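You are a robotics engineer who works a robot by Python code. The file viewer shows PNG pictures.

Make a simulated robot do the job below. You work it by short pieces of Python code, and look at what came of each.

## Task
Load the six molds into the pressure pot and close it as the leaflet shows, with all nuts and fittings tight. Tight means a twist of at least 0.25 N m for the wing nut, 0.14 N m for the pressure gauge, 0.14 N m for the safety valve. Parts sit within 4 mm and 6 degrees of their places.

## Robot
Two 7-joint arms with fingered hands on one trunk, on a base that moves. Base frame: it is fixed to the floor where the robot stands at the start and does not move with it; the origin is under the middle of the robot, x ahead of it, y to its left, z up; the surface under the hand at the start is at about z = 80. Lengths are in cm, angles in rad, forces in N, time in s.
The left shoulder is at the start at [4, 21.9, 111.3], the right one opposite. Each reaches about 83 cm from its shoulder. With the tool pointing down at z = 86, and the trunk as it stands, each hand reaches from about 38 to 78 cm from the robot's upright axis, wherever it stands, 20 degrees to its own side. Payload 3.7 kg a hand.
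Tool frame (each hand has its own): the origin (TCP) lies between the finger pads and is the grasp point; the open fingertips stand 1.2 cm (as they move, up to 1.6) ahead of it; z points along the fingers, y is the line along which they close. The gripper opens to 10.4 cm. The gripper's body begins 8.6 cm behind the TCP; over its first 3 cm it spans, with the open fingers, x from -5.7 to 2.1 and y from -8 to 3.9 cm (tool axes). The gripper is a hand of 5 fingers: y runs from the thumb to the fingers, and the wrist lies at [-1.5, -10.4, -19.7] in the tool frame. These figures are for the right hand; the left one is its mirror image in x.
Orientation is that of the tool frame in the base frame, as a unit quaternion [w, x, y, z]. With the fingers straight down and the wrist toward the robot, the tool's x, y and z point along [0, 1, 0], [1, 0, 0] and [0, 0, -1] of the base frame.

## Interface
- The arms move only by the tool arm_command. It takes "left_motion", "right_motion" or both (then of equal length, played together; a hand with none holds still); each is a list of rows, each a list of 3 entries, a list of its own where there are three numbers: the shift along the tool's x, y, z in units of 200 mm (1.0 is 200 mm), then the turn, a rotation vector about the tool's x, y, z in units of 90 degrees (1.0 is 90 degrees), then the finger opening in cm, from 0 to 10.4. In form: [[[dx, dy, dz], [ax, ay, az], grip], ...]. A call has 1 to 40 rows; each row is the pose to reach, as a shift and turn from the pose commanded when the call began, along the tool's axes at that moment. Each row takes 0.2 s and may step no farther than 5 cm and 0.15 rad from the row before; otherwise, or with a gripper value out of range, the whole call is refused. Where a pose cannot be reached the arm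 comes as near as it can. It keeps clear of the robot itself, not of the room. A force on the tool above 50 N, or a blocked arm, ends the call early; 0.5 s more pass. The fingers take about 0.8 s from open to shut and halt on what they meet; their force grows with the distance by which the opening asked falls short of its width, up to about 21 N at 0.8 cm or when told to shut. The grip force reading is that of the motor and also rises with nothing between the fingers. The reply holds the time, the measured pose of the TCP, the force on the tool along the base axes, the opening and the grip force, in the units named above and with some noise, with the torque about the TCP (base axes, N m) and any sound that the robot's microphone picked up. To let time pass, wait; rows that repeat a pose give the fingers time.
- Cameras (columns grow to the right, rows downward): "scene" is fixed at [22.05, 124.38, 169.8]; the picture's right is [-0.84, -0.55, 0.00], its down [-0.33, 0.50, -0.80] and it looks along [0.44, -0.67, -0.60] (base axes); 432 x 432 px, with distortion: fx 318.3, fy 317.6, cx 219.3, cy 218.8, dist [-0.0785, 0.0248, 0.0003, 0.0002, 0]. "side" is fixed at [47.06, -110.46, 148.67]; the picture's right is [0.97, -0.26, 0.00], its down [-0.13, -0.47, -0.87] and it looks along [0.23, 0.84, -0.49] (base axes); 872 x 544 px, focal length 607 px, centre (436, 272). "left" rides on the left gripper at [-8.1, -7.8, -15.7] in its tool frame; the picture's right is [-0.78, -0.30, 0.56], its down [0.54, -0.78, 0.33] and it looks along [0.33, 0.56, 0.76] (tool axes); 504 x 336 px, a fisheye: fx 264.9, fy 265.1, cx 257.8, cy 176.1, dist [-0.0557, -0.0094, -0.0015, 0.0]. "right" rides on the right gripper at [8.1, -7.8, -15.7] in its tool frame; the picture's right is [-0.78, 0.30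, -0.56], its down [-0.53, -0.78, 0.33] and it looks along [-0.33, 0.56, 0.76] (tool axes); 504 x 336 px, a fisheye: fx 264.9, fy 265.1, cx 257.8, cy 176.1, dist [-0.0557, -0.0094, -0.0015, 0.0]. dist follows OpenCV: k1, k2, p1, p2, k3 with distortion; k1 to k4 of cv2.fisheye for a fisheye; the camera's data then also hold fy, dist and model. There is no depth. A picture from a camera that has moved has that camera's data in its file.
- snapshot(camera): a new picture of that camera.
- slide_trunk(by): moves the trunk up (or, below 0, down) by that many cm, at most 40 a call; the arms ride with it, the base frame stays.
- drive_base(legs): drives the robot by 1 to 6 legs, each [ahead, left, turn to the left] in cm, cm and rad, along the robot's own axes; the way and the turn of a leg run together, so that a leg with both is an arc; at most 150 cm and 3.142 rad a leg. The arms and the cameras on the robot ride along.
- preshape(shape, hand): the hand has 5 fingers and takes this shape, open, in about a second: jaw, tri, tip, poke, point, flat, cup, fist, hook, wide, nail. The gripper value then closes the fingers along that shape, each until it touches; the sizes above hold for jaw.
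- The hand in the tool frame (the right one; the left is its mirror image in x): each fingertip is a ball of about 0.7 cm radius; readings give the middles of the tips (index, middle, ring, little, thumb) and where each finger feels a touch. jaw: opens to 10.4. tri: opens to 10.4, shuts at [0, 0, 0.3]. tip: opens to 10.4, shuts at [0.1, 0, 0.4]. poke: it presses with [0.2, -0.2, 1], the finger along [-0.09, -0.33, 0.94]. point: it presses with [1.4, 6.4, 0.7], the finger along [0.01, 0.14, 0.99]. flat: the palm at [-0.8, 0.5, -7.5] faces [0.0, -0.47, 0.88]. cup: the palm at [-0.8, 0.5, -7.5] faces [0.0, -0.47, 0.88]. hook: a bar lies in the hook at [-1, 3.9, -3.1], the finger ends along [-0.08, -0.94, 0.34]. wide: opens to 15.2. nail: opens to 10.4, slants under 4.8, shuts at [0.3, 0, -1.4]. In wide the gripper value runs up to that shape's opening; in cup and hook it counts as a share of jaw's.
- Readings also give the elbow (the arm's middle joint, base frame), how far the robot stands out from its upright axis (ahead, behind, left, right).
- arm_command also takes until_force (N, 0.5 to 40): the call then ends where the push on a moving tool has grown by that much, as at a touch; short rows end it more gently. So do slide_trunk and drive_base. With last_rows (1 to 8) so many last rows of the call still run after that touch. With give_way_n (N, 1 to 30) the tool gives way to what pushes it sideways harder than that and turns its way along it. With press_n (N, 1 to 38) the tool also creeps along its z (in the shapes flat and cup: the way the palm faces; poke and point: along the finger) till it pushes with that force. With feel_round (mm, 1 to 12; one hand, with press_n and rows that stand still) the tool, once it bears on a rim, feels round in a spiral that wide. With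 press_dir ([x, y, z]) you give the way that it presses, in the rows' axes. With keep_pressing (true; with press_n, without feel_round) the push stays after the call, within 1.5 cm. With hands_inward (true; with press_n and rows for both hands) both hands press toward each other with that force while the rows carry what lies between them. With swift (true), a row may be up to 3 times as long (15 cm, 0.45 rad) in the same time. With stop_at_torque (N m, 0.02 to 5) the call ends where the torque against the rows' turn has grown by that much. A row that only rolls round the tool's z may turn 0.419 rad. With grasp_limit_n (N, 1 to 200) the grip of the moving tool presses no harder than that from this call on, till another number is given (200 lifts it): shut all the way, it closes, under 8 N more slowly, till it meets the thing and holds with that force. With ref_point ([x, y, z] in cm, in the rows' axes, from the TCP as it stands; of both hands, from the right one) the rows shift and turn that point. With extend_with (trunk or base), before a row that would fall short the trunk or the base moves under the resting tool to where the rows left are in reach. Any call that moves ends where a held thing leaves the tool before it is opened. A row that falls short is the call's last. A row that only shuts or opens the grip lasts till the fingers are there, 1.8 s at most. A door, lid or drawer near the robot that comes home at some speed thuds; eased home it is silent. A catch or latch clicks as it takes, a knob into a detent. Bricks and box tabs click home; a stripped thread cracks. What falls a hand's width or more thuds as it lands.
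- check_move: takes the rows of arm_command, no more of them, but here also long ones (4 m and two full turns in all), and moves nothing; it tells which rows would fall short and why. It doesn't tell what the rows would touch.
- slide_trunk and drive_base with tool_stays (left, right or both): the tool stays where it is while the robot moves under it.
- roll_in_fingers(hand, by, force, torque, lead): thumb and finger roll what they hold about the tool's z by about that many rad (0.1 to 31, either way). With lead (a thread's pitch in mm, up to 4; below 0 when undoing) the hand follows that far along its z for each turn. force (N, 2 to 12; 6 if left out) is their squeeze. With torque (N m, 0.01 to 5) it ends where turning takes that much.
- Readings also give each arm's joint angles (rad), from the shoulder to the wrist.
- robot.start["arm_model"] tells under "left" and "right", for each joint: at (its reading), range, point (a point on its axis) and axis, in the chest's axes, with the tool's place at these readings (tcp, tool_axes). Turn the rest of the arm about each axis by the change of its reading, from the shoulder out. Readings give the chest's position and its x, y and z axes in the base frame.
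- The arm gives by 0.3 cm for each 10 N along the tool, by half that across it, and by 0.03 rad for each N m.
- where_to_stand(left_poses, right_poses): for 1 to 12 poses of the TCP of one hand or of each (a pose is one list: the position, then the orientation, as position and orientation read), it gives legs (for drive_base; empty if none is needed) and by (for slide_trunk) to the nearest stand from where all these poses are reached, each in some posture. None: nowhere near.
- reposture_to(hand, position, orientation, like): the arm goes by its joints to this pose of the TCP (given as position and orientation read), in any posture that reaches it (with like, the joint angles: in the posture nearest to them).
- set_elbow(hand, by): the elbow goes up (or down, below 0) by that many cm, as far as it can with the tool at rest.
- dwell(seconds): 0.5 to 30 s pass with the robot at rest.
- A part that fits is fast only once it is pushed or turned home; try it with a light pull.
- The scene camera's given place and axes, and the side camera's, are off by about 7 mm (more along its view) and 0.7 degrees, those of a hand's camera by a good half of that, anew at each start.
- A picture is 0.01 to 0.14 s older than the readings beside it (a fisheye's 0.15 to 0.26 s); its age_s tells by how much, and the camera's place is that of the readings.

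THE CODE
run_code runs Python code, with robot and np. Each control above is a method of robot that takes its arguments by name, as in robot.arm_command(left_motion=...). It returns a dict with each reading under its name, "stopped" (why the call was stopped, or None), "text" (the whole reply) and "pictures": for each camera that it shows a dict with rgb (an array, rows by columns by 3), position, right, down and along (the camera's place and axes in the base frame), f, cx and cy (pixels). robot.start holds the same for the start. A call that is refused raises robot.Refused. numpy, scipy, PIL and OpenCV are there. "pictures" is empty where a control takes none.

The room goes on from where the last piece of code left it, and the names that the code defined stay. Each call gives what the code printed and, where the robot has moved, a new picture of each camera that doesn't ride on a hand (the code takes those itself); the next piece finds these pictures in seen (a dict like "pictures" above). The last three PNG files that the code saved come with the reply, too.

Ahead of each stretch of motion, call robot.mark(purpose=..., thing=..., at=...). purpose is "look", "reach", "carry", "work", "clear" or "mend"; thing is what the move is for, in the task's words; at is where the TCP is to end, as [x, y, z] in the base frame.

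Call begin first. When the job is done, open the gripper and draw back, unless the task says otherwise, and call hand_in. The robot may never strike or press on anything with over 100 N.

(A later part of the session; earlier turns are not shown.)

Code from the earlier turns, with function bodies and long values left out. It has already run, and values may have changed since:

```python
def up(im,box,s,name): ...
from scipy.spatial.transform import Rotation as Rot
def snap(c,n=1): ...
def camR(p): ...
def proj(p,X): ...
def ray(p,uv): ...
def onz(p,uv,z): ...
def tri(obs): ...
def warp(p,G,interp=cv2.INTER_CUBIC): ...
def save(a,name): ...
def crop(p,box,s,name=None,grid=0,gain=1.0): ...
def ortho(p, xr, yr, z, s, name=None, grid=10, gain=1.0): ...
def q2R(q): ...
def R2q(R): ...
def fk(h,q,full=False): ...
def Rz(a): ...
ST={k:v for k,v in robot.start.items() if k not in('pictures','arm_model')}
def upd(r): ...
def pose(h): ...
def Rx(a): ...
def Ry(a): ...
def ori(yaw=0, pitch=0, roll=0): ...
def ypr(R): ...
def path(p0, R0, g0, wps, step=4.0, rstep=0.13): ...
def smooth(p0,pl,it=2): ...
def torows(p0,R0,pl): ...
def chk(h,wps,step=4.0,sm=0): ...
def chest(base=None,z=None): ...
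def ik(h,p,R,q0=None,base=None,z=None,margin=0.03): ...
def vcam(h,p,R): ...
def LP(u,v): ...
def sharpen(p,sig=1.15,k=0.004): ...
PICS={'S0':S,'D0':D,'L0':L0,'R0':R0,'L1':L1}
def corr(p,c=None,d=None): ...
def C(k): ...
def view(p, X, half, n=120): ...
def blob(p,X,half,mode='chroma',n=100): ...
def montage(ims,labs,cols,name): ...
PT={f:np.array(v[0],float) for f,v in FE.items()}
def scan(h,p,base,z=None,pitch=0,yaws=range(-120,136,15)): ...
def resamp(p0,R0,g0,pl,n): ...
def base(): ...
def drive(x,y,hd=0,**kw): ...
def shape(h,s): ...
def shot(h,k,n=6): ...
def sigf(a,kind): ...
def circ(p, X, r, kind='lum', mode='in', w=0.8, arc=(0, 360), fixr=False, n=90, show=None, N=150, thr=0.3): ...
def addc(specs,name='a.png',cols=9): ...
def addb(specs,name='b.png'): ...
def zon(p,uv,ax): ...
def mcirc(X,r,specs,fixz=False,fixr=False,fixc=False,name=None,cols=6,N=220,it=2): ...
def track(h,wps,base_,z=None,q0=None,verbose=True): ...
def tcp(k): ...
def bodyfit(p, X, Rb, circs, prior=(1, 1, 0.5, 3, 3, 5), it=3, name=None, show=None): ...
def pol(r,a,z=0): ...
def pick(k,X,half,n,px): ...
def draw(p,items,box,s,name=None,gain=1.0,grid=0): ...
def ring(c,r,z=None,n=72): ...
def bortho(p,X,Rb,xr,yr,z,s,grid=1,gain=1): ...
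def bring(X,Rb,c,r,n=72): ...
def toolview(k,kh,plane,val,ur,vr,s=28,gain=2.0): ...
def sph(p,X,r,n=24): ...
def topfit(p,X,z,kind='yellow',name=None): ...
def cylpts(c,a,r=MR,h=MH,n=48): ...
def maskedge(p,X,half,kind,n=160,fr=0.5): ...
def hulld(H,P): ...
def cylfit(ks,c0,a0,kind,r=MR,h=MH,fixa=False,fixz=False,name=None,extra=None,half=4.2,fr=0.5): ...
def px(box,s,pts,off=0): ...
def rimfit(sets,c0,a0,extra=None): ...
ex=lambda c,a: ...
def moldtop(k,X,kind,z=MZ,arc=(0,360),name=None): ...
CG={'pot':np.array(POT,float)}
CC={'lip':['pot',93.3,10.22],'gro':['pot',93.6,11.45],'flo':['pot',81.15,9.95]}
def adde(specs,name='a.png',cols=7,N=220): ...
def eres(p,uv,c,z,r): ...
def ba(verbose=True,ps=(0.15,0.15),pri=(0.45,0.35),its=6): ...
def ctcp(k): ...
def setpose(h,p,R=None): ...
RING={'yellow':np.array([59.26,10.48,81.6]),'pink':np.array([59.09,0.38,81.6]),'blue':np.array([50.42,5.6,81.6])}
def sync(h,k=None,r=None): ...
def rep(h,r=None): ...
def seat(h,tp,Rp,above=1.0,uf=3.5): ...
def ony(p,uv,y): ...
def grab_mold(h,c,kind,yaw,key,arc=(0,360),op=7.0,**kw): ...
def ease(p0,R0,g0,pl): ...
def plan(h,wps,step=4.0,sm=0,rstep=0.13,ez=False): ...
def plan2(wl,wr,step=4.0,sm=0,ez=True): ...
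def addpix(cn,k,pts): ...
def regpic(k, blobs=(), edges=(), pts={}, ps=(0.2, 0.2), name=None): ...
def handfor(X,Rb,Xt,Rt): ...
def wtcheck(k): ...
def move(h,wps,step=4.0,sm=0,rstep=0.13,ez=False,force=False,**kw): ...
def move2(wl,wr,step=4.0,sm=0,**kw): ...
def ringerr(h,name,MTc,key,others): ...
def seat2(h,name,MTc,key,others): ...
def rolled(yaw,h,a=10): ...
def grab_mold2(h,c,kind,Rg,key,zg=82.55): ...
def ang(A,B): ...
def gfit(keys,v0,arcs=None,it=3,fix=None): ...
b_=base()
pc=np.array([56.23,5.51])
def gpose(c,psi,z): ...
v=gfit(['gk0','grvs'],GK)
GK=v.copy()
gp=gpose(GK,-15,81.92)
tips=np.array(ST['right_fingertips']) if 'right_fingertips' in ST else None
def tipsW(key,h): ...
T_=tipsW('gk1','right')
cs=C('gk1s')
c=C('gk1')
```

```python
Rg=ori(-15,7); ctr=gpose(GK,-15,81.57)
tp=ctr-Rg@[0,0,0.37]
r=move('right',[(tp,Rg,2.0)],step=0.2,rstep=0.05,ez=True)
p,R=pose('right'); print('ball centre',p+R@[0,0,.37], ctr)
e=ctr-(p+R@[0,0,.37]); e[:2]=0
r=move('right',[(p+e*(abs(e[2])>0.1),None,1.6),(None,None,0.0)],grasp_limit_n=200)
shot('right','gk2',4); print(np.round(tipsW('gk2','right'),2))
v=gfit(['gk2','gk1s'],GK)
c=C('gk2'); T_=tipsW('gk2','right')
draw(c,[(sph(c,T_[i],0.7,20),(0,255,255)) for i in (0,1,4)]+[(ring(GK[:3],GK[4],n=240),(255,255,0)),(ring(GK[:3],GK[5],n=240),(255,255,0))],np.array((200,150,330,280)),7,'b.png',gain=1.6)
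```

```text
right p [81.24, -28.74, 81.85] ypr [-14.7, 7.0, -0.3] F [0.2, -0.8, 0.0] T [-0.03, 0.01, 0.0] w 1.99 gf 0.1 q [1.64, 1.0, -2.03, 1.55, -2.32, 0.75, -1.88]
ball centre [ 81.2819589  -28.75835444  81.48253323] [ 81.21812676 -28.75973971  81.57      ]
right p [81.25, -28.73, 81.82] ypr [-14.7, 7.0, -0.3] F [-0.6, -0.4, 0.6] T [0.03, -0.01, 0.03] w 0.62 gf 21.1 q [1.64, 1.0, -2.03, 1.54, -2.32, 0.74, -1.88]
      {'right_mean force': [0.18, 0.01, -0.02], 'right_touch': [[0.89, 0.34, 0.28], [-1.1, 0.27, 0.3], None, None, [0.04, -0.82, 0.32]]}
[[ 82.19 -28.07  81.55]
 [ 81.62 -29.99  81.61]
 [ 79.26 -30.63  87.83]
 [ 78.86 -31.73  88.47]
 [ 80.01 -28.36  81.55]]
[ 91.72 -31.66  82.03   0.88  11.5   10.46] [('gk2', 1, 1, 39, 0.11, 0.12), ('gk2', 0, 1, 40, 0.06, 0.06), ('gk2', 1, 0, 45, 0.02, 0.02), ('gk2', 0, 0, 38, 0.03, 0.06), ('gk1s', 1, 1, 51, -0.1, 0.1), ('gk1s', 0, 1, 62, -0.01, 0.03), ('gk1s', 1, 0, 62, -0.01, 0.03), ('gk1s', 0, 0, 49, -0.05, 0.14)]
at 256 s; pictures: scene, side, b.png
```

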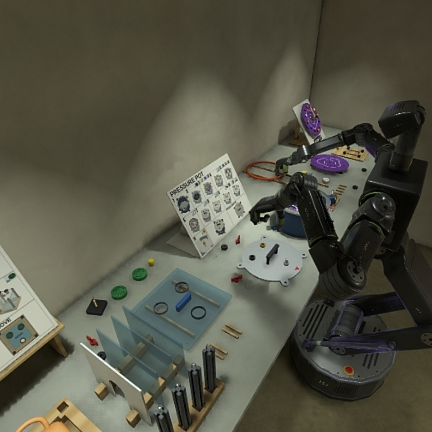

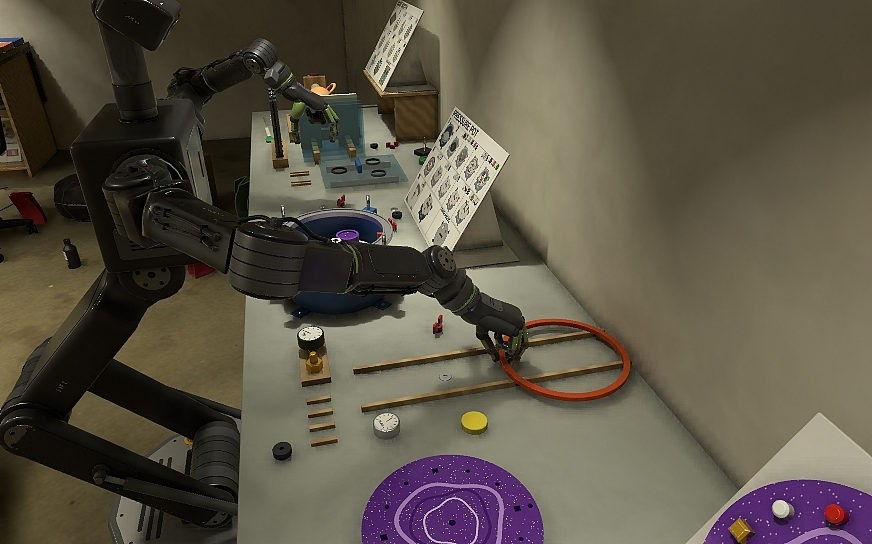

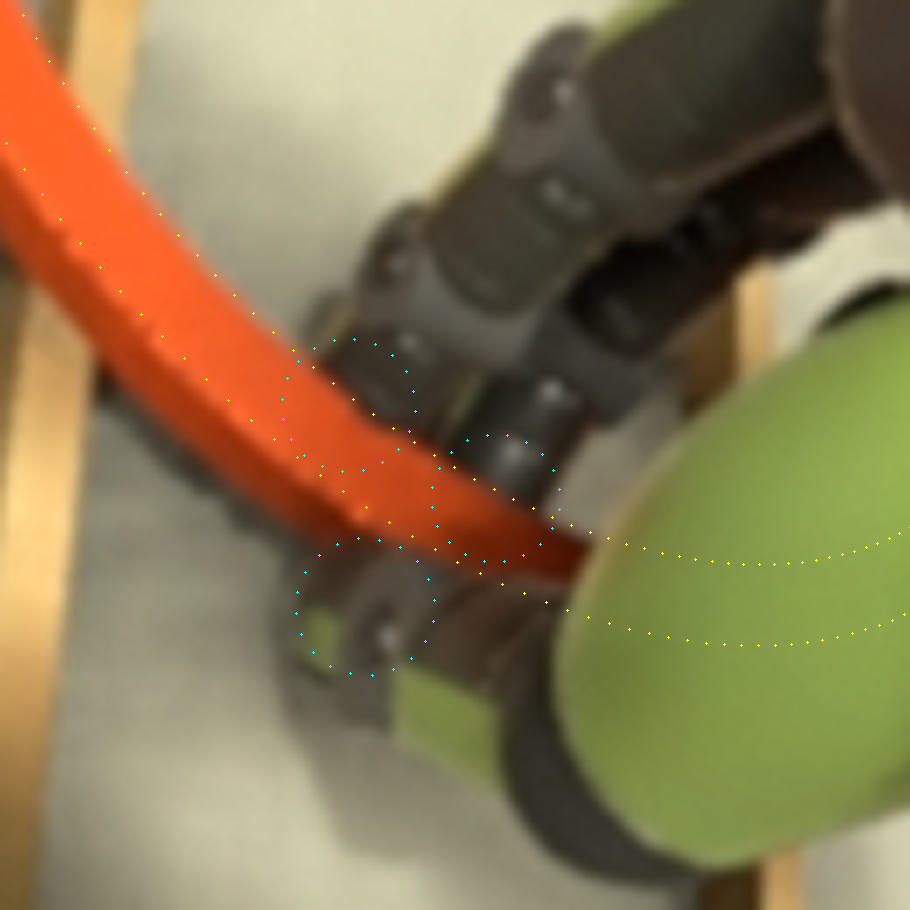

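```python
GK=v.copy()
p,R=pose('right'); GT=(R.T@(GK[:3]-p),R.T@np.eye(3))   # gasket top centre in tool, body axes in tool
robot.mark(purpose='carry',thing='gasket',at=[51.6,15.5,94.6])
r=move('right',[(p+[-0.1,0,1.5],None,None),(p+[-1.0,0.3,5],None,None)],step=1.2,ez=True)
shot('right','gk3',4); shot('side','gk3s',6)
GC=[([0,0,0],11.49,'red','in',dict(w=.7,n=150)),([0,0,0],10.46,'red','out',dict(w=.7,n=150))]
def gcircs(keys,X,w=.7):
    out=[]
    for k in keys:
        c=C(k); cp=np.array(c['position']); a=np.degrees(np.arctan2(cp[1]-X[1],cp[0]-X[0]))
        for top_,outer,a0 in [(1,1,a+180),(0,1,a),(1,0,a),(0,0,a+180)]:
            out.append(([0,0,0 if top_ else -0.85],11.5 if outer else 10.45,'red','in' if outer else 'out',dict(w=w,n=150,arc=(a0-80,a0+80),only=c['name'],thr=.25)))
    return out
p,R=tcp('gk3'); X0=p+R@GT[0]; R0=R@GT[1]
its=[(bring(X0,R0,[0,0,0],r_,120),(0,255,255)) for r_ in (11.5,10.45)]
draw(C('gk3s'),its,np.array((460,270,650,420)),5,'a.png'); draw(C('gk3'),its,np.array((80,20,420,300)),3,'b.png')
```

```text
right p [80.37, -28.36, 86.97] ypr [-14.7, 7.1, 0.1] F [0.2, -0.1, -0.6] T [0.03, 0.07, -0.02] w 0.64 gf 21.4 q [1.76, 1.06, -2.02, 1.64, -2.23, 0.84, -1.96]
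      {'right_touch': [[0.96, 0.36, 0.21], [-1.09, 0.26, 0.33], None, None, [0.04, -0.89, 0.29]]}
at 258 s; pictures: scene, side, a.png, b.png
```

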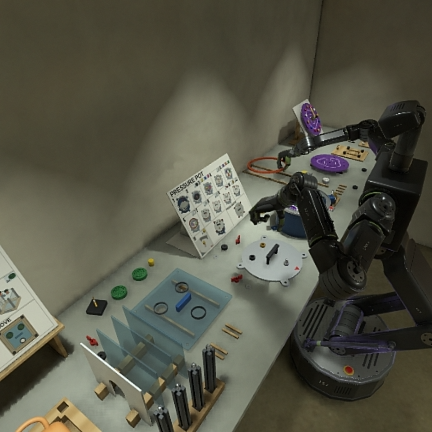

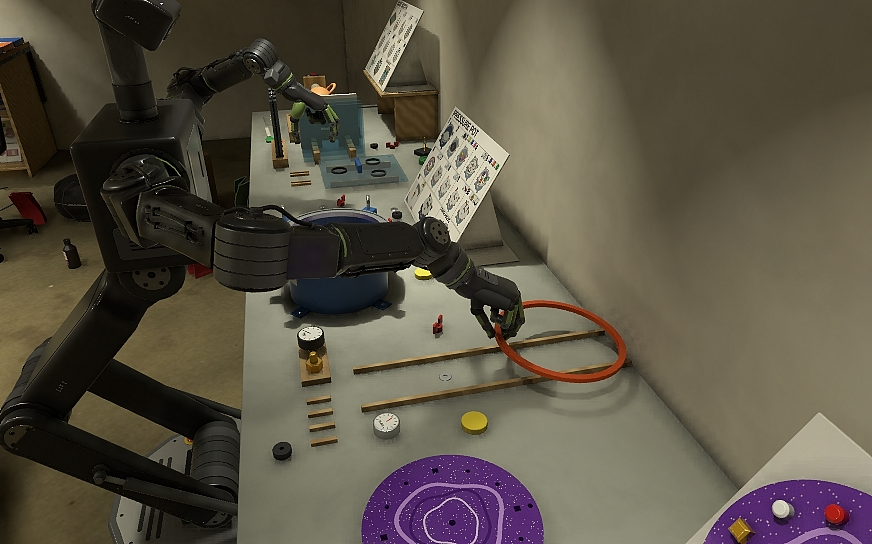

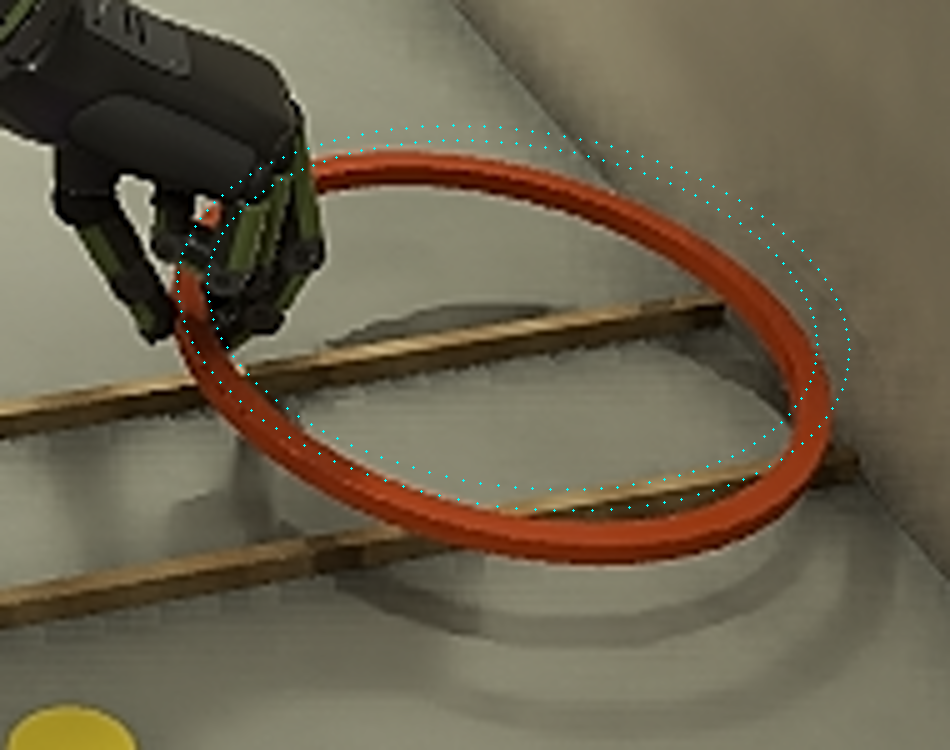

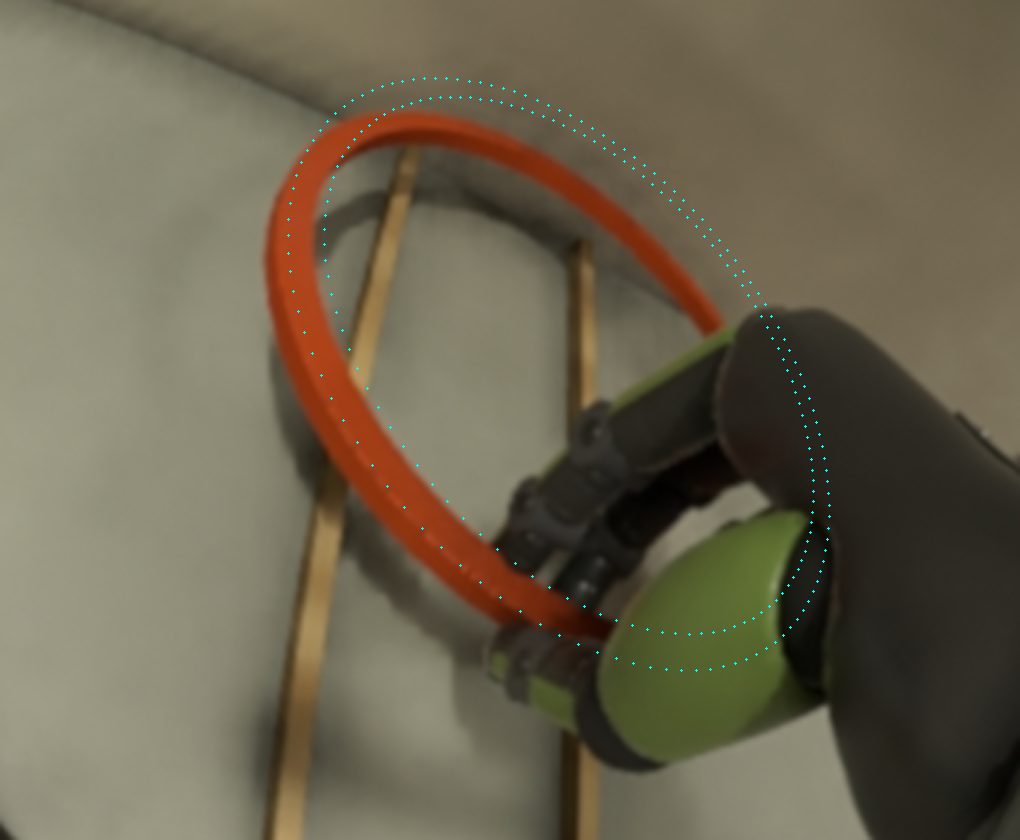

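```python
def rotabout(X,Rb,piv,axis,deg):
    Q=Rot.from_rotvec(np.radians(deg)*np.array(axis)).as_matrix(); return piv+Q@(X-piv),Q@Rb
X1,R1=rotabout(X0,R0,p,R[:,0],7.5)
X1,R1=bodyfit([C('gk3'),C('gk3s')],X1,R1,gcircs(['gk3','gk3s'],X1,.9),prior=(2,2,2,10,10,0.5),it=4)
GT1=(R.T@(X1-p),R.T@R1); print(GT,GT1)
shot('right','gk4',4); shot('side','gk4s',6)
X2,R2=bodyfit([C('gk4'),C('gk4s')],X1,R1,gcircs(['gk4','gk4s'],X1,.6),prior=(2,2,2,10,10,0.5),it=3)
its=[(bring(X2,R2,[0,0,0],r_,120),(0,255,255)) for r_ in (11.5,10.45)]
draw(C('gk4s'),its,np.array((460,270,650,420)),5,'a.png'); draw(C('gk4'),its,np.array((80,20,420,300)),3,'b.png')
```

```text
body [ 90.65 -31.33  85.97] zyx [0.1 6.  1.9] [(40, 0.24, 0.25), (44, 0.03, 0.06), (46, -0.0, 0.05), (40, 0.13, 0.17), (54, -0.04, 0.05), (65, -0.01, 0.05), (64, 0.01, 0.03), (53, -0.03, 0.09)]
(array([-0.17801942, 10.81064092,  1.11303397]), array([[ 0.25372148,  0.96726306, -0.00525138],
       [ 0.96020192, -0.2512064 ,  0.12209677],
       [ 0.11678052, -0.03602096, -0.99250431]])) (array([-0.27281452, 10.46838868,  2.25611688]), array([[ 0.25370573,  0.96726816, -0.00507108],
       [ 0.94153806, -0.24574871,  0.23046399],
       [ 0.22167427, -0.06324465, -0.97306764]]))
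body [ 90.68 -31.33  85.95] zyx [0.1 5.9 1.9] [(40, 0.21, 0.21), (43, 0.03, 0.04), (46, -0.0, 0.05), (39, 0.14, 0.14), (56, -0.06, 0.07), (64, -0.0, 0.06), (62, -0.0, 0.03), (51, -0.08, 0.1)]
at 258 s; pictures: a.png, b.png
```

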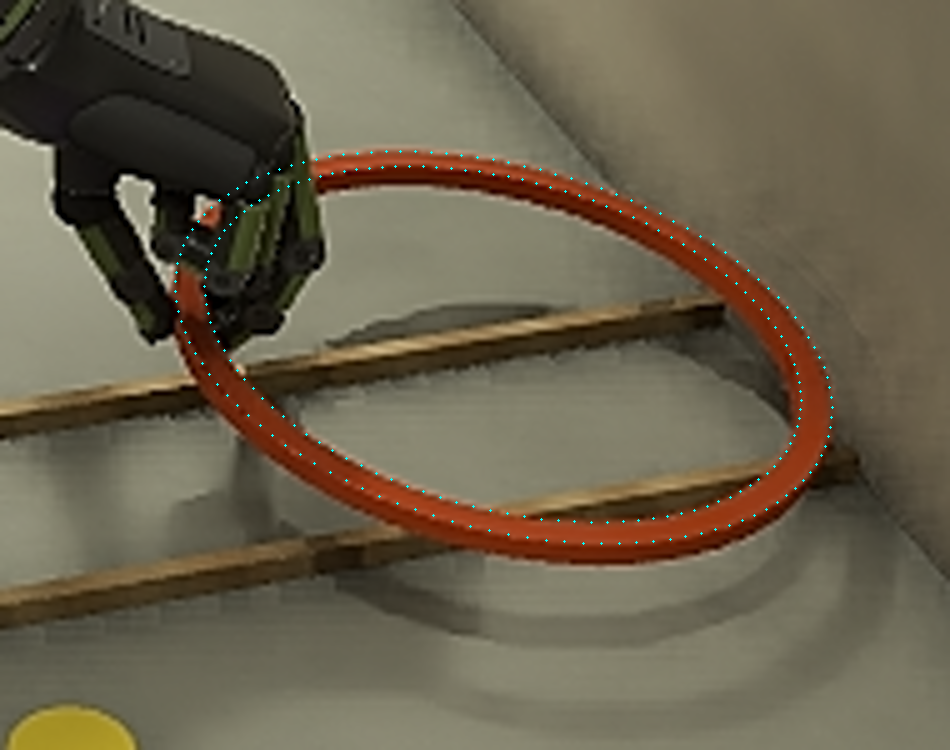

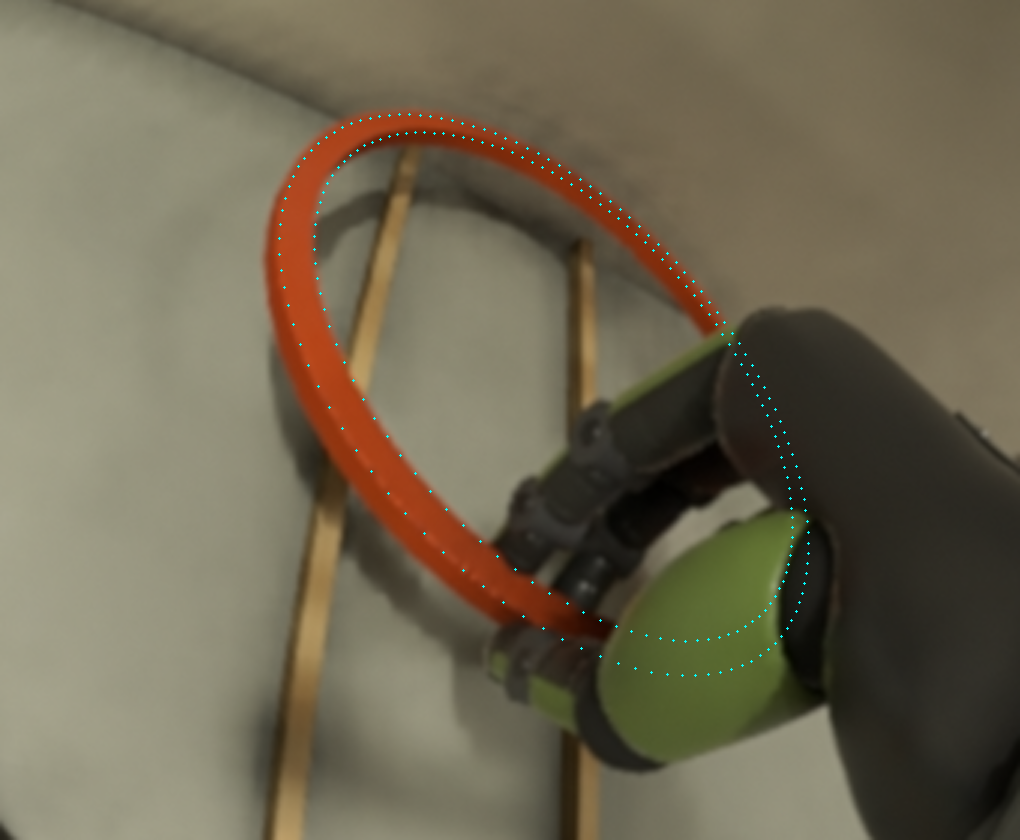

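```python
GT1=(R.T@(X2-p),R.T@R2)
def gk_hand(psi,ztop,tilt=1.5,c=pc):
    Rh=ori(psi,13.2-tilt); return np.r_[c,ztop]-Rh@GT1[0],Rh
for psi in (-60,-65,-70):
    tp,Rh=gk_hand(psi,98.6); print(psi,np.round(tp,2),np.round((Rh@GT1[1])[:,2],3))
psi=-65
tp,Rh=gk_hand(psi,98.6)
wr=[([78,-26,95],ori(-17,9),None),([70,-16,102],ori(-27,10),None),([60,0,103],ori(-45,11),None),([tp[0]+0.5,tp[1]-1.5,102],Rh,None),(tp,Rh,None)]
pl,Rl=pose('left')
wl=[(pl+[0,11,0],Rl,None)]
print(robot.check_move(right_motion=plan('right',wr,4,2,0.13,True))['text'][:400])
```

```text
-60 [51.08 14.94 98.71] [ 0.009 -0.027  1.   ]
-65 [51.92 15.35 98.71] [ 0.007 -0.027  1.   ]
-70 [52.8  15.69 98.71] [ 0.004 -0.028  1.   ]
right hand would fall short: row 17, 18, 19, 20 (row 17: the arm would meet the robot's body; short by 1.0 cm and 0.0 rad; no clear posture reaches the last pose from here; it does with the base 7.1 cm ahead and 7.1 to the left; it does with the tool turned by [0.244, 0.105, 0.0] rad about the base axes; with extend_with the robot looks for a place from which the rows are in reach)
right fingertip
at 258 s; pictures: scene, side
```

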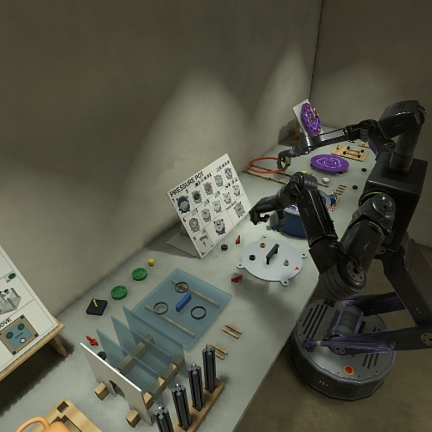

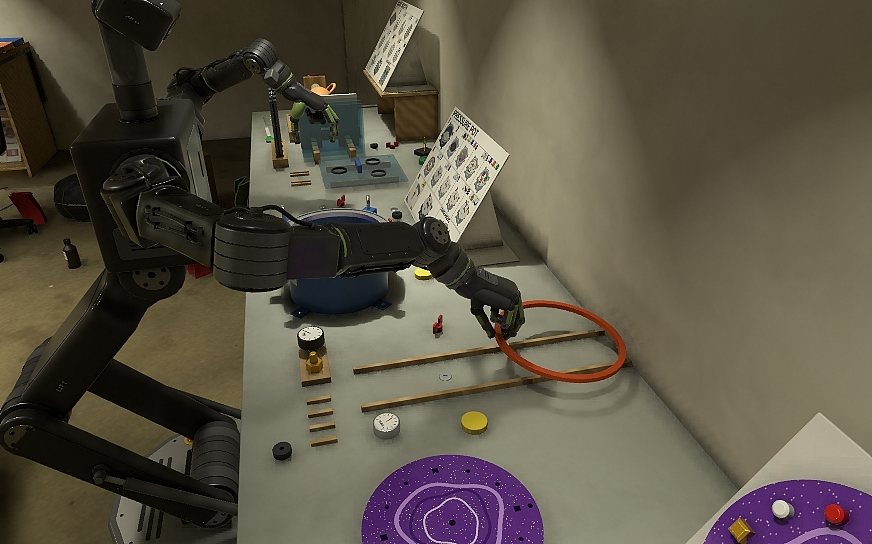

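```python
for psi in (-20,-30,-40,-50,-60,-70,-80,-90):
    tp,Rh=gk_hand(psi,98.6); tp2,_=gk_hand(psi,94.2)
    wr=[([78,-26,95],ori(-17,9),None),([70,-16,102],ori(-15+(psi+15)*.25,10),None),([60,-2,103],ori(-15+(psi+15)*.6,11),None),([tp[0]+0.5,tp[1]-1.5,102],Rh,None),(tp,Rh,None),(tp2,Rh,None)]
    t=robot.check_move(**plan2([(pl+[0,14,0],Rl,None)],wr,4,2))['text']
    print(psi,t[:330].split('\n')[0])
```

```text
-20 right hand would fall short: row 17, 18, 19, 20, 21, 22, 23 (row 17: the arm would meet the robot's body; short by 3.0 cm and 0.0 rad; the last pose is in reach with the trunk moved by -15.0 cm; with extend_with the robot looks for a place from which the rows are in reach)
-30 right hand would fall short: row 17, 18, 19, 20, 21, 22, 23 (row 17: the arm would meet the robot's body; short by 1.0 cm and 0.0 rad; the last pose is in reach with the trunk moved by -15.0 cm; with extend_with the robot looks for a place from which the rows are in reach)
-40 every row is in reach
-50 every row is in reach
-60 right hand would fall short: row 19, 20, 21, 22, 23 (row 19: the arm would meet the robot's body; short by 1.1 cm and 0.0 rad; the last pose is in reach with the trunk moved by 5.0 cm; with extend_with the robot looks for a place from which the rows are in reach)
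-70 right hand would fall short: row 18, 19, 20, 21, 22, 23 (row 18: the arm would meet the robot's body; short by 2.4 cm and 0.0 rad; no clear posture reaches the last pose from here; it does with the base 7.1 cm ahead and 7.1 to the left; it does with the tool turned by [0.244, 0.087, 0.0] rad about the base axes; with extend_with
-80 right hand would fall short: row 17, 18, 19, 20, 21, 22, 23 (row 17: the arm would meet the robot's body; short by 1.3 cm and 0.035 rad; no clear posture reaches the last pose from here; it does with the base 7.1 cm ahead and 7.1 to the left; it does with the tool turned by [0.262, 0.052, 0.0] rad about the base axes; with exten
-90 right hand would fall short: row 17, 18, 19, 20, 21, 22, 23 (row 17: the arm would meet the robot's body; short by 2.6 cm and 0.087 rad; no clear posture reaches the last pose from here; it does with the base 7.1 cm ahead and 7.1 to the left; it does with the tool turned by [0.262, 0.0, 0.0] rad about the base axes; with extend_
at 258 s; pictures: scene, side
```

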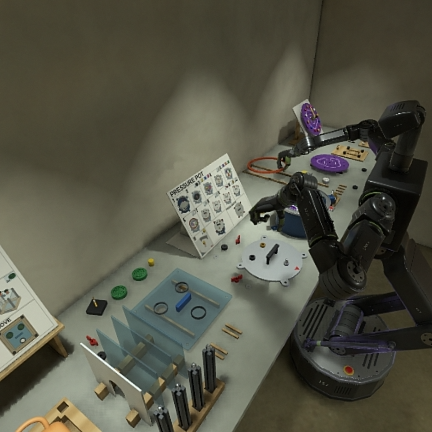

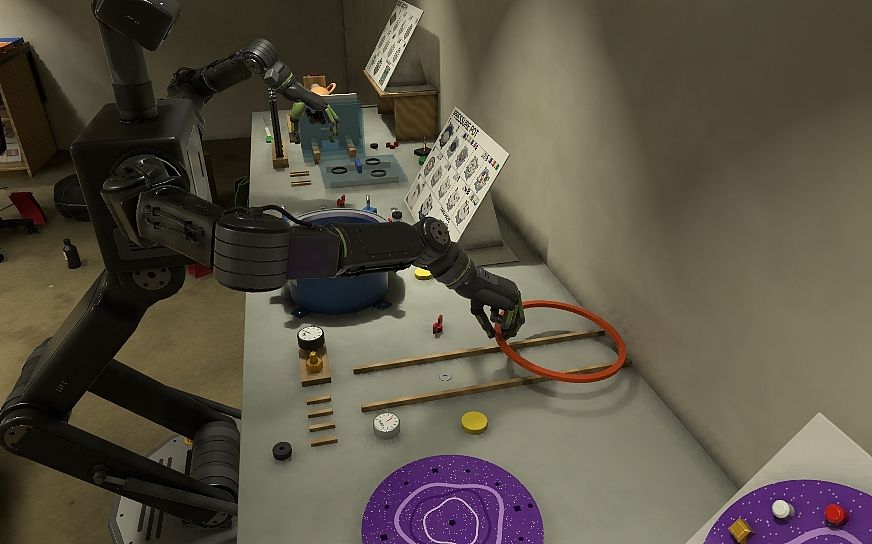

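```python
for bb in ([13.5,9.3,0],[12,12,0]):
  for psi in (-21,20):
    tp,Rh=gk_hand(psi,98.6); tp2,_=gk_hand(psi,94.2); dx=np.r_[np.array(bb[:2])-b_[:2],0]
    print(bb,psi); track('right',[(p+dx,R),([64,-16,102],ori(-15+(psi+15)*.3,10)),([53,-2,103],ori(-15+(psi+15)*.7,11)),(tp,Rh),(tp2,Rh)],np.array(bb,float))
```

```text
[13.5, 9.3, 0] -21
   r [72.4, -28.4, 86.9] [-15.0, 7.0, 0.0] err 0.0 [1.76, 1.05, -2.02, 1.62, -2.22, 0.83, -1.97] el [34.0, -39.0, 113.0]
   r [64, -16, 102] [-17.0, 10.0, 0.0] err 0.0 [2.07, 0.99, -1.87, 2.09, -2.09, 1.39, -1.71] el [34.0, -38.0, 120.0]
   r [53, -2, 103] [-19.0, 11.0, 0.0] err 0.0 [2.14, 0.55, -1.74, 2.34, -1.86, 1.74, -1.09] el [41.0, -28.0, 126.0]
   r [46.3, 9.6, 98.7] [-21.0, 12.0, 0.0] err 0.0 [2.08, 0.01, -1.69, 2.23, -1.71, 1.87, -0.63] el [45.0, -11.0, 126.0]
   r [46.3, 9.6, 94.3] [-21.0, 12.0, 0.0] err 0.0 [2.0, -0.04, -1.8, 2.25, -1.81, 1.84, -0.54] el [46.0, -9.0, 124.0]
[13.5, 9.3, 0] 20
   r [72.4, -28.4, 86.9] [-15.0, 7.0, 0.0] err 0.0 [1.76, 1.05, -2.02, 1.62, -2.22, 0.83, -1.97] el [34.0, -39.0, 113.0]
   r [64, -16, 102] [-4.0, 10.0, 0.0] err 0.0 [2.08, 1.08, -1.88, 2.09, -2.04, 1.21, -1.95] el [32.0, -40.0, 119.0]
   r [53, -2, 103] [10.0, 11.0, 0.0] err 0.0 [2.14, 0.84, -1.76, 2.44, -1.98, 1.34, -1.62] el [37.0, -35.0, 123.0]
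   r [46.0, 2.1, 98.7] [20.0, 12.0, 0.0] err 4.1 [1.47, 0.6, -1.15, 2.48, -2.12, 1.77, -1.8] el [44.0, -29.0, 109.0]
   r [46.0, 2.1, 94.3] [20.0, 12.0, 0.0] err 4.8 [0.96, 0.44, -0.9, 2.48, -2.49, 1.98, -2.12] el [42.0, -25.0, 95.0]
[12, 12, 0] -21
   r [70.9, -25.7, 86.9] [-15.0, 7.0, 0.0] err 0.0 [1.76, 1.05, -2.02, 1.62, -2.22, 0.83, -1.97] el [33.0, -37.0, 113.0]
   r [64, -16, 102] [-17.0, 10.0, 0.0] err 0.0 [2.07, 1.03, -1.89, 2.02, -2.09, 1.33, -1.8] el [32.0, -36.0, 119.0]
   r [53, -2, 103] [-19.0, 11.0, 0.0] err 0.0 [2.14, 0.66, -1.77, 2.34, -1.91, 1.7, -1.19] el [38.0, -28.0, 125.0]
   r [46.3, 9.6, 98.7] [-21.0, 12.0, 0.0] err 0.0 [2.07, 0.12, -1.72, 2.29, -1.77, 1.86, -0.69] el [44.0, -12.0, 126.0]
   r [46.3, 9.6, 94.3] [-21.0, 12.0, 0.0] err 0.0 [1.99, 0.07, -1.83, 2.3, -1.87, 1.84, -0.6] el [45.0, -10.0, 124.0]
[12, 12, 0] 20
   r [70.9, -25.7, 86.9] [-15.0, 7.0, 0.0] err 0.0 [1.76, 1.05, -2.02, 1.62, -2.22, 0.83, -1.97] el [33.0, -37.0, 113.0]
   r [64, -16, 102] [-4.0, 10.0, 0.0] err 0.0 [2.07, 1.11, -1.89, 2.01, -2.02, 1.16, -2.05] el [30.0, -38.0, 118.0]
   r [53, -2, 103] [10.0, 11.0, 0.0] err 0.0 [2.14, 0.94, -1.79, 2.41, -1.99, 1.28, -1.74] el [33.0, -34.0, 122.0]
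   r [46.0, 2.1, 98.7] [20.0, 12.0, 0.0] err 3.8 [1.55, 0.81, -1.23, 2.48, -2.07, 1.56, -1.87] el [39.0, -31.0, 111.0]
   r [46.0, 2.1, 94.3] [20.0, 12.0, 0.0] err 4.5 [1.02, 0.67, -0.9, 2.48, -2.36, 1.76, -2.11] el [38.0, -28.0, 99.0]
at 258 s; pictures: none, as the robot has not moved
```

```python
psi=-21; tp,Rh=gk_hand(psi,98.6)
robot.mark(purpose='carry',thing='gasket',at=[float(tp[0]),float(tp[1]),94.4])
drive(13.0,9.3,0); sync('right'); sync('left')
p,R=pose('right')
r=move('right',[(p+[-2,2,8],ori(-15,9),None),([63,-17,102],ori(-17,10.5),None),([52,-1,103],ori(-19,11.5),None),(tp+[0.2,-0.8,3.2],Rh,None),(tp,Rh,None)],step=3.5,sm=2,ez=True)
shot('right','gk5',4); shot('side','gk5s',6)
p,R=tcp('gk5'); X1,R1=p+R@GT1[0],R@GT1[1]
its=[(bring(X1,R1,[0,0,0],r_,120),(0,255,255)) for r_ in (11.5,10.45)]
draw(C('gk5s'),its,np.array((250,160,420,290)),6,'a.png'); draw(C('gk5'),its,np.array((80,20,420,300)),3,'b.png')
```

```text
base [12.92, 9.32, -0.01] chest [13.23, 9.01, 111.07]
left p [47.89, 41.59, 102.7] ypr [-0.3, 0.1, -0.4] F [-0.5, -1.2, 0.1] T [0.01, 0.03, -0.02] w 6.91 gf 0.0 q [2.03, 1.61, -1.52, 2.39, 1.48, -1.48, 0.79]
right p [71.76, -28.65, 86.96] ypr [-14.8, 7.1, 0.0] F [-0.4, -0.1, -1.1] T [0.04, 0.09, 0.0] w 0.5 gf 20.3 q [1.76, 1.06, -2.02, 1.64, -2.23, 0.84, -1.96]
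      {'right_touch': [[1.02, 0.19, 0.22], [-0.74, 0.32, 0.31], None, None, [0.08, -0.94, 0.33]]}
right p [46.43, 9.49, 98.6] ypr [-20.9, 11.7, -0.3] F [-0.5, 1.1, -1.8] T [0.05, 0.07, -0.01] w 0.58 gf 21.1 q [2.19, -0.0, -1.76, 2.23, -1.67, 1.76, -0.63]
      {'right_touch': [[0.67, 0.12, 0.18], [-0.57, 0.41, 0.21], None, None, [-0.01, -0.94, 0.29]]}
at 266 s; pictures: scene, side, a.png, b.png
```

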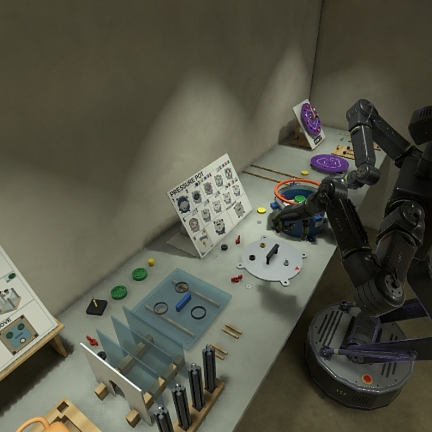

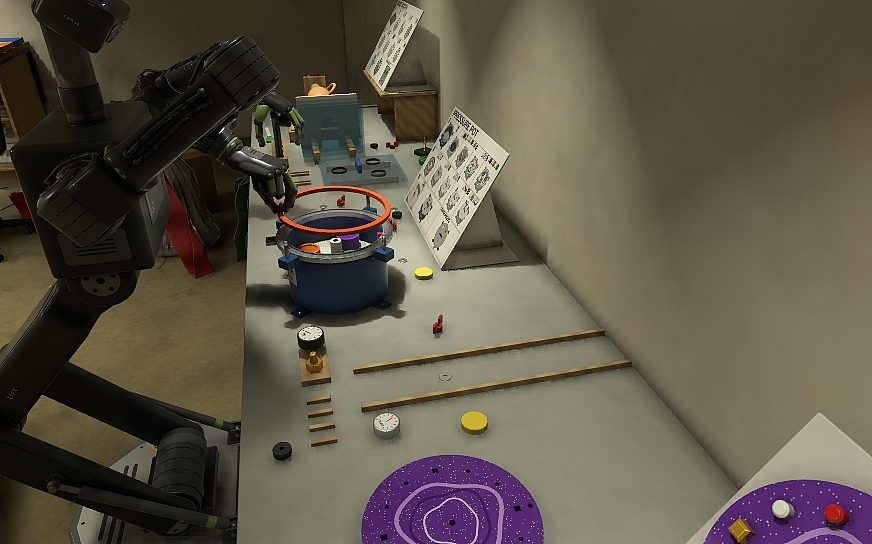

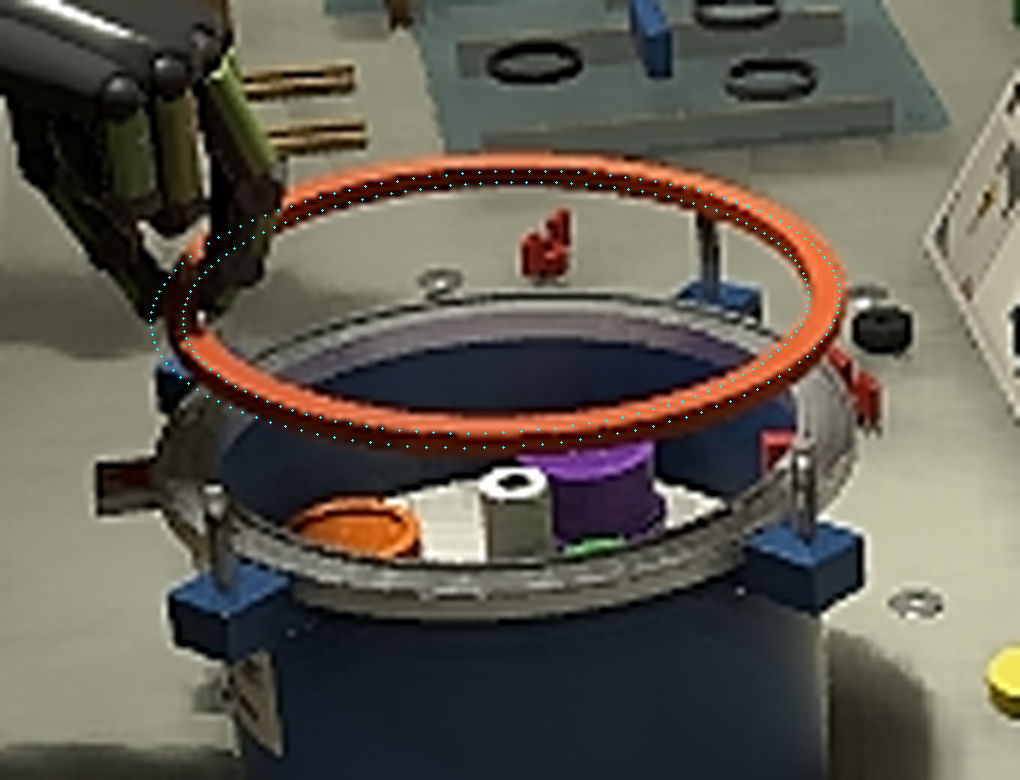

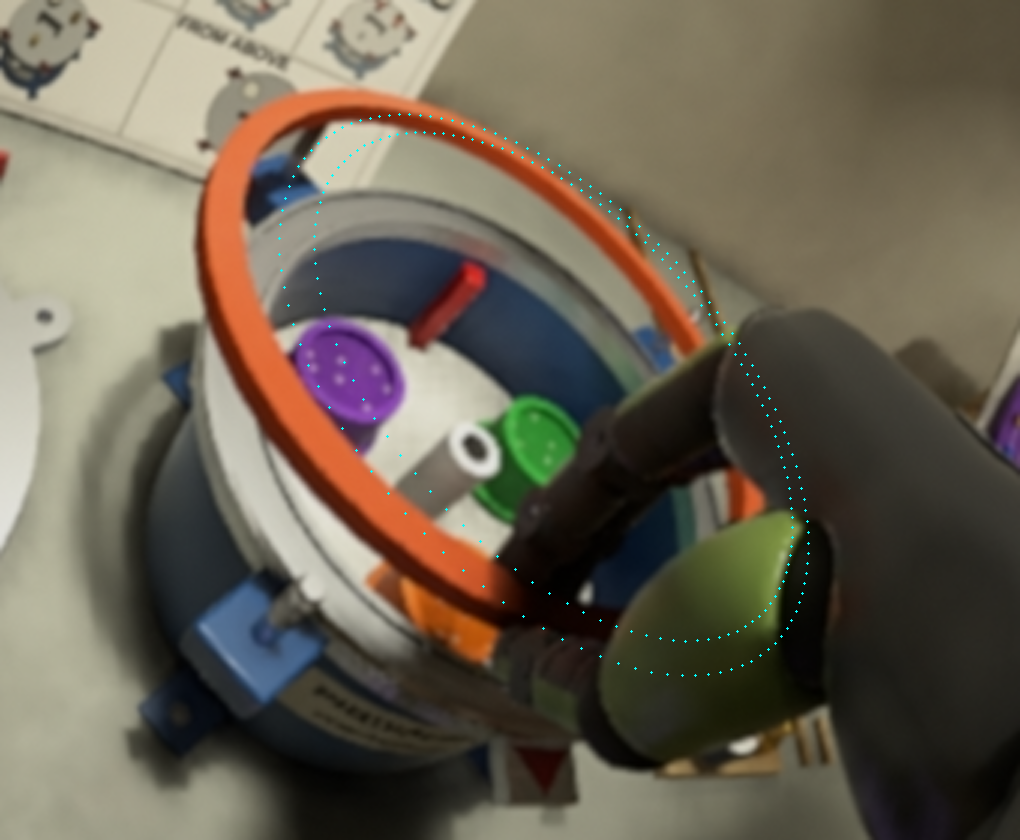

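```python
X1b,R1b=rotabout(X1,R1,p,[0,0,1],8.5)
X2,R2=bodyfit([C('gk5'),C('gk5s')],X1b,R1b,gcircs(['gk5','gk5s'],X1b,.9),prior=(2,2,2,10,10,0.5),it=5)
X3,R3=bodyfit([C('gk5')],X2,R2,gcircs(['gk5'],X2,.5),prior=(2,2,.3,10,10,0.5),it=2)
its=[(bring(X2,R2,[0,0,0],r_,120),(0,255,255)) for r_ in (11.5,10.45)]+[(ring(np.r_[pc,93.5],r_,n=120),(255,255,0)) for r_ in (10.32,11.63)]
draw(C('gk5s'),its,np.array((250,160,420,290)),6,'a.png'); draw(C('gk5'),its,np.array((130,30,370,300)),4,'b.png')
```

```text
body [57.    7.68 98.22] zyx [2.4 2.4 2.3] [(52, 0.03, 0.06), (44, -0.38, 0.49), (44, -0.0, 0.05), (55, -0.03, 0.06), (55, -0.32, 0.32), (61, 0.01, 0.14), (65, 0.0, 0.06), (56, 0.04, 0.11)]
body [57.13  7.71 98.19] zyx [2.4 2.7 2. ] [(52, 0.01, 0.06), (44, -0.43, 0.47), (43, 0.0, 0.03), (53, -0.02, 0.1)]
at 266 s; pictures: a.png, b.png
```

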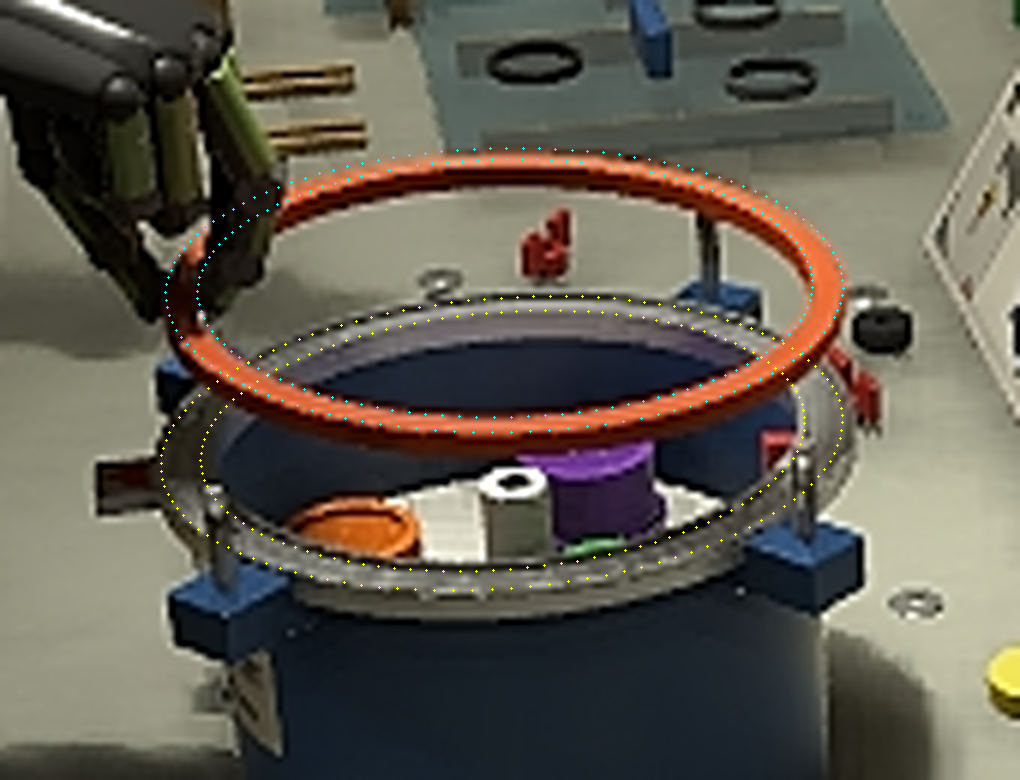

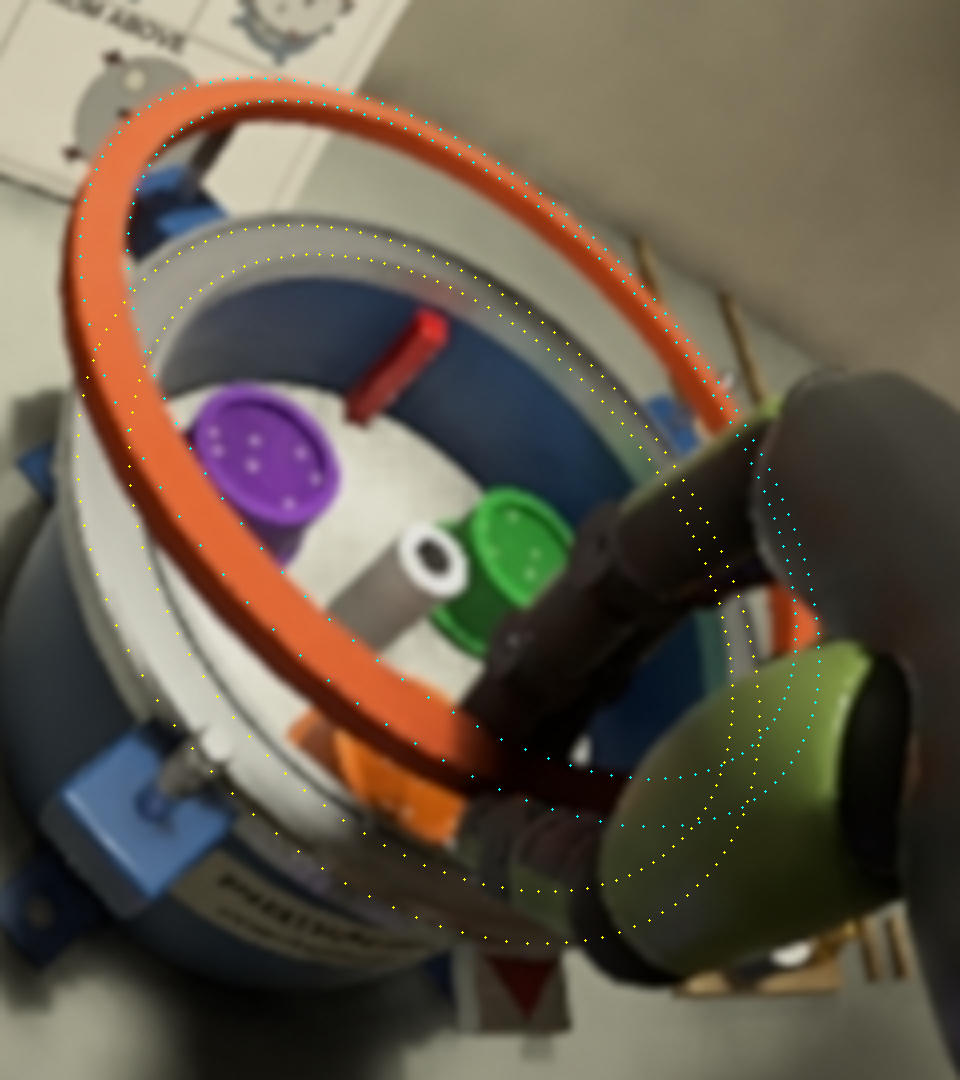

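```python
_sigf=sigf
def sigf(a,kind):
    if kind=='nred':
        a=np.maximum(a,1); return 100*(a[...,0]-0.5*(a[...,1]+a[...,2]))/(a[...,0]+15)
    return _sigf(a,kind)
print(CC)
CG['mP']=RING['purple'][:2].copy(); CG['mG']=RING['green'][:2].copy(); CG['mO']=RING['orange'][:2].copy()
CC['mPo']=('mP',90.09,2.47); CC['mGo']=('mG',90.09,2.0); CC['mPi']=('mP',90.09,2.0); CC['mOi']=('mO',90.09,2.0)
def regpot(k,**kw):
    return regpic(k,blobs=[('pin3',0.9,'dark')],edges=[('mPi','lum','out',dict(w=.5)),('mGo','lum','out',dict(w=.5)),('lip','dark','ridge',dict(w=.5,arc=(110,160))),('gro','dark','ridge',dict(w=.7,arc=(-40,50)))],**kw)
regpot('gk5',ps=(0.4,0.3),name='c.png')
```

```text
{'lip': ['pot', 93.535309262217, 10.322402784875859], 'gro': ['pot', 93.48884911742351, 11.635563422849534], 'flo': ['pot', 81.262192426108, 9.949648471360183]}
gk5 pcor [-0.24, -0.05, 0.05, 0.15, 0.15, 0.29] {'pin3': 5.6, 'mPi': 1.7, 'mGo': 1.3, 'lip': 0.8, 'gro': 0.7} true tcp [46.54, 9.74, 98.38]
at 266 s; pictures: c.png
```

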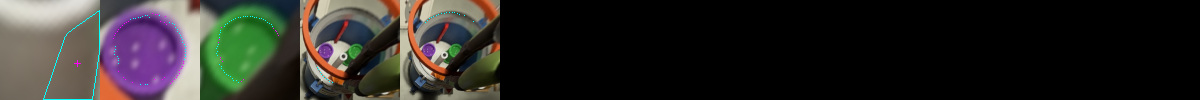

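```python
obs=[(C('grv'),px((70,90),4,[(368,406)])[0]),(C('grvs'),px((285,205),10,[(507,353)])[0]),(C('orv'),px((140,130),5,[(150,317)])[0]),(C('gr2'),px((140,130),6,[(356,262)])[0])]
print(tri(obs))
PT['post']=np.array([56.26,5.69,tri(obs)[0][2]])
CC['mGO']=('mG',90.09,2.47)
def regpot(k,blobs=[('post',0.9,'dark')],**kw):
    return regpic(k,blobs=blobs,edges=[('mPo','purple','in',dict(w=.6,arc=(-90,60))),('mGO','green','in',dict(w=.6,arc=(-40,70))),('lip','dark','ridge',dict(w=.5,arc=(100,150))),('gro','dark','ridge',dict(w=.7,arc=(-40,50)))],**kw)
regpot('gk5',ps=(0.4,0.3),pts={'sFL':px((130,30),4,[(217,743)])[0]},name='c.png')
def gcircs(keys,X,w=.7):
    out=[]
    for k in keys:
        c=C(k); cp=np.array(c['position']); a=np.degrees(np.arctan2(cp[1]-X[1],cp[0]-X[0]))
        for top_,outer,a0 in [(1,1,a+180),(0,1,a),(1,0,a),(0,0,a+180)]:
            out.append(([0,0,0 if top_ else -0.85],11.5 if outer else 10.45,'nred','in' if outer else 'out',dict(w=w,n=150,arc=(a0-80,a0+80),only=c['name'],thr=.25)))
    return out
X2,R2=bodyfit([C('gk5'),C('gk5s')],X2,R2,gcircs(['gk5','gk5s'],X2,.7),prior=(2,2,2,10,10,0.1),it=4)
its=[(bring(X2,R2,[0,0,0],r_,120),(0,255,255)) for r_ in (11.5,10.45)]+[(ring(np.r_[pc,93.5],r_,n=120),(255,255,0)) for r_ in (10.32,11.63)]
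draw(C('gk5s'),its,np.array((250,160,420,290)),6,'a.png'); draw(C('gk5'),its,np.array((130,30,370,300)),4,'b.png')
```

```text
(array([56.30355955,  5.53551763, 91.51107035]), [array([-0.3, -0.4]), array([-0.3,  0.1]), array([ 0. , -1.7]), array([-0.6, -0.7])])
gk5 pcor [0.01, 0.13, -0.2, 0.18, 0.18, -0.14] {'post': 1.0, 'sFL': 0.7, 'mPo': 0.7, 'mGO': 0.6, 'lip': 0.4, 'gro': 0.3} true tcp [46.22, 9.66, 98.58]
body [56.99  7.77 98.13] zyx [2.4 2.4 2. ] [(52, 0.08, 0.15), (46, -0.02, 0.05), (48, -0.08, 0.09), (54, -0.12, 0.12), (58, 0.17, 0.19), (62, 0.02, 0.07), (66, -0.35, 0.35), (57, -0.04, 0.06)]
at 266 s; pictures: c.png, a.png, b.png
```

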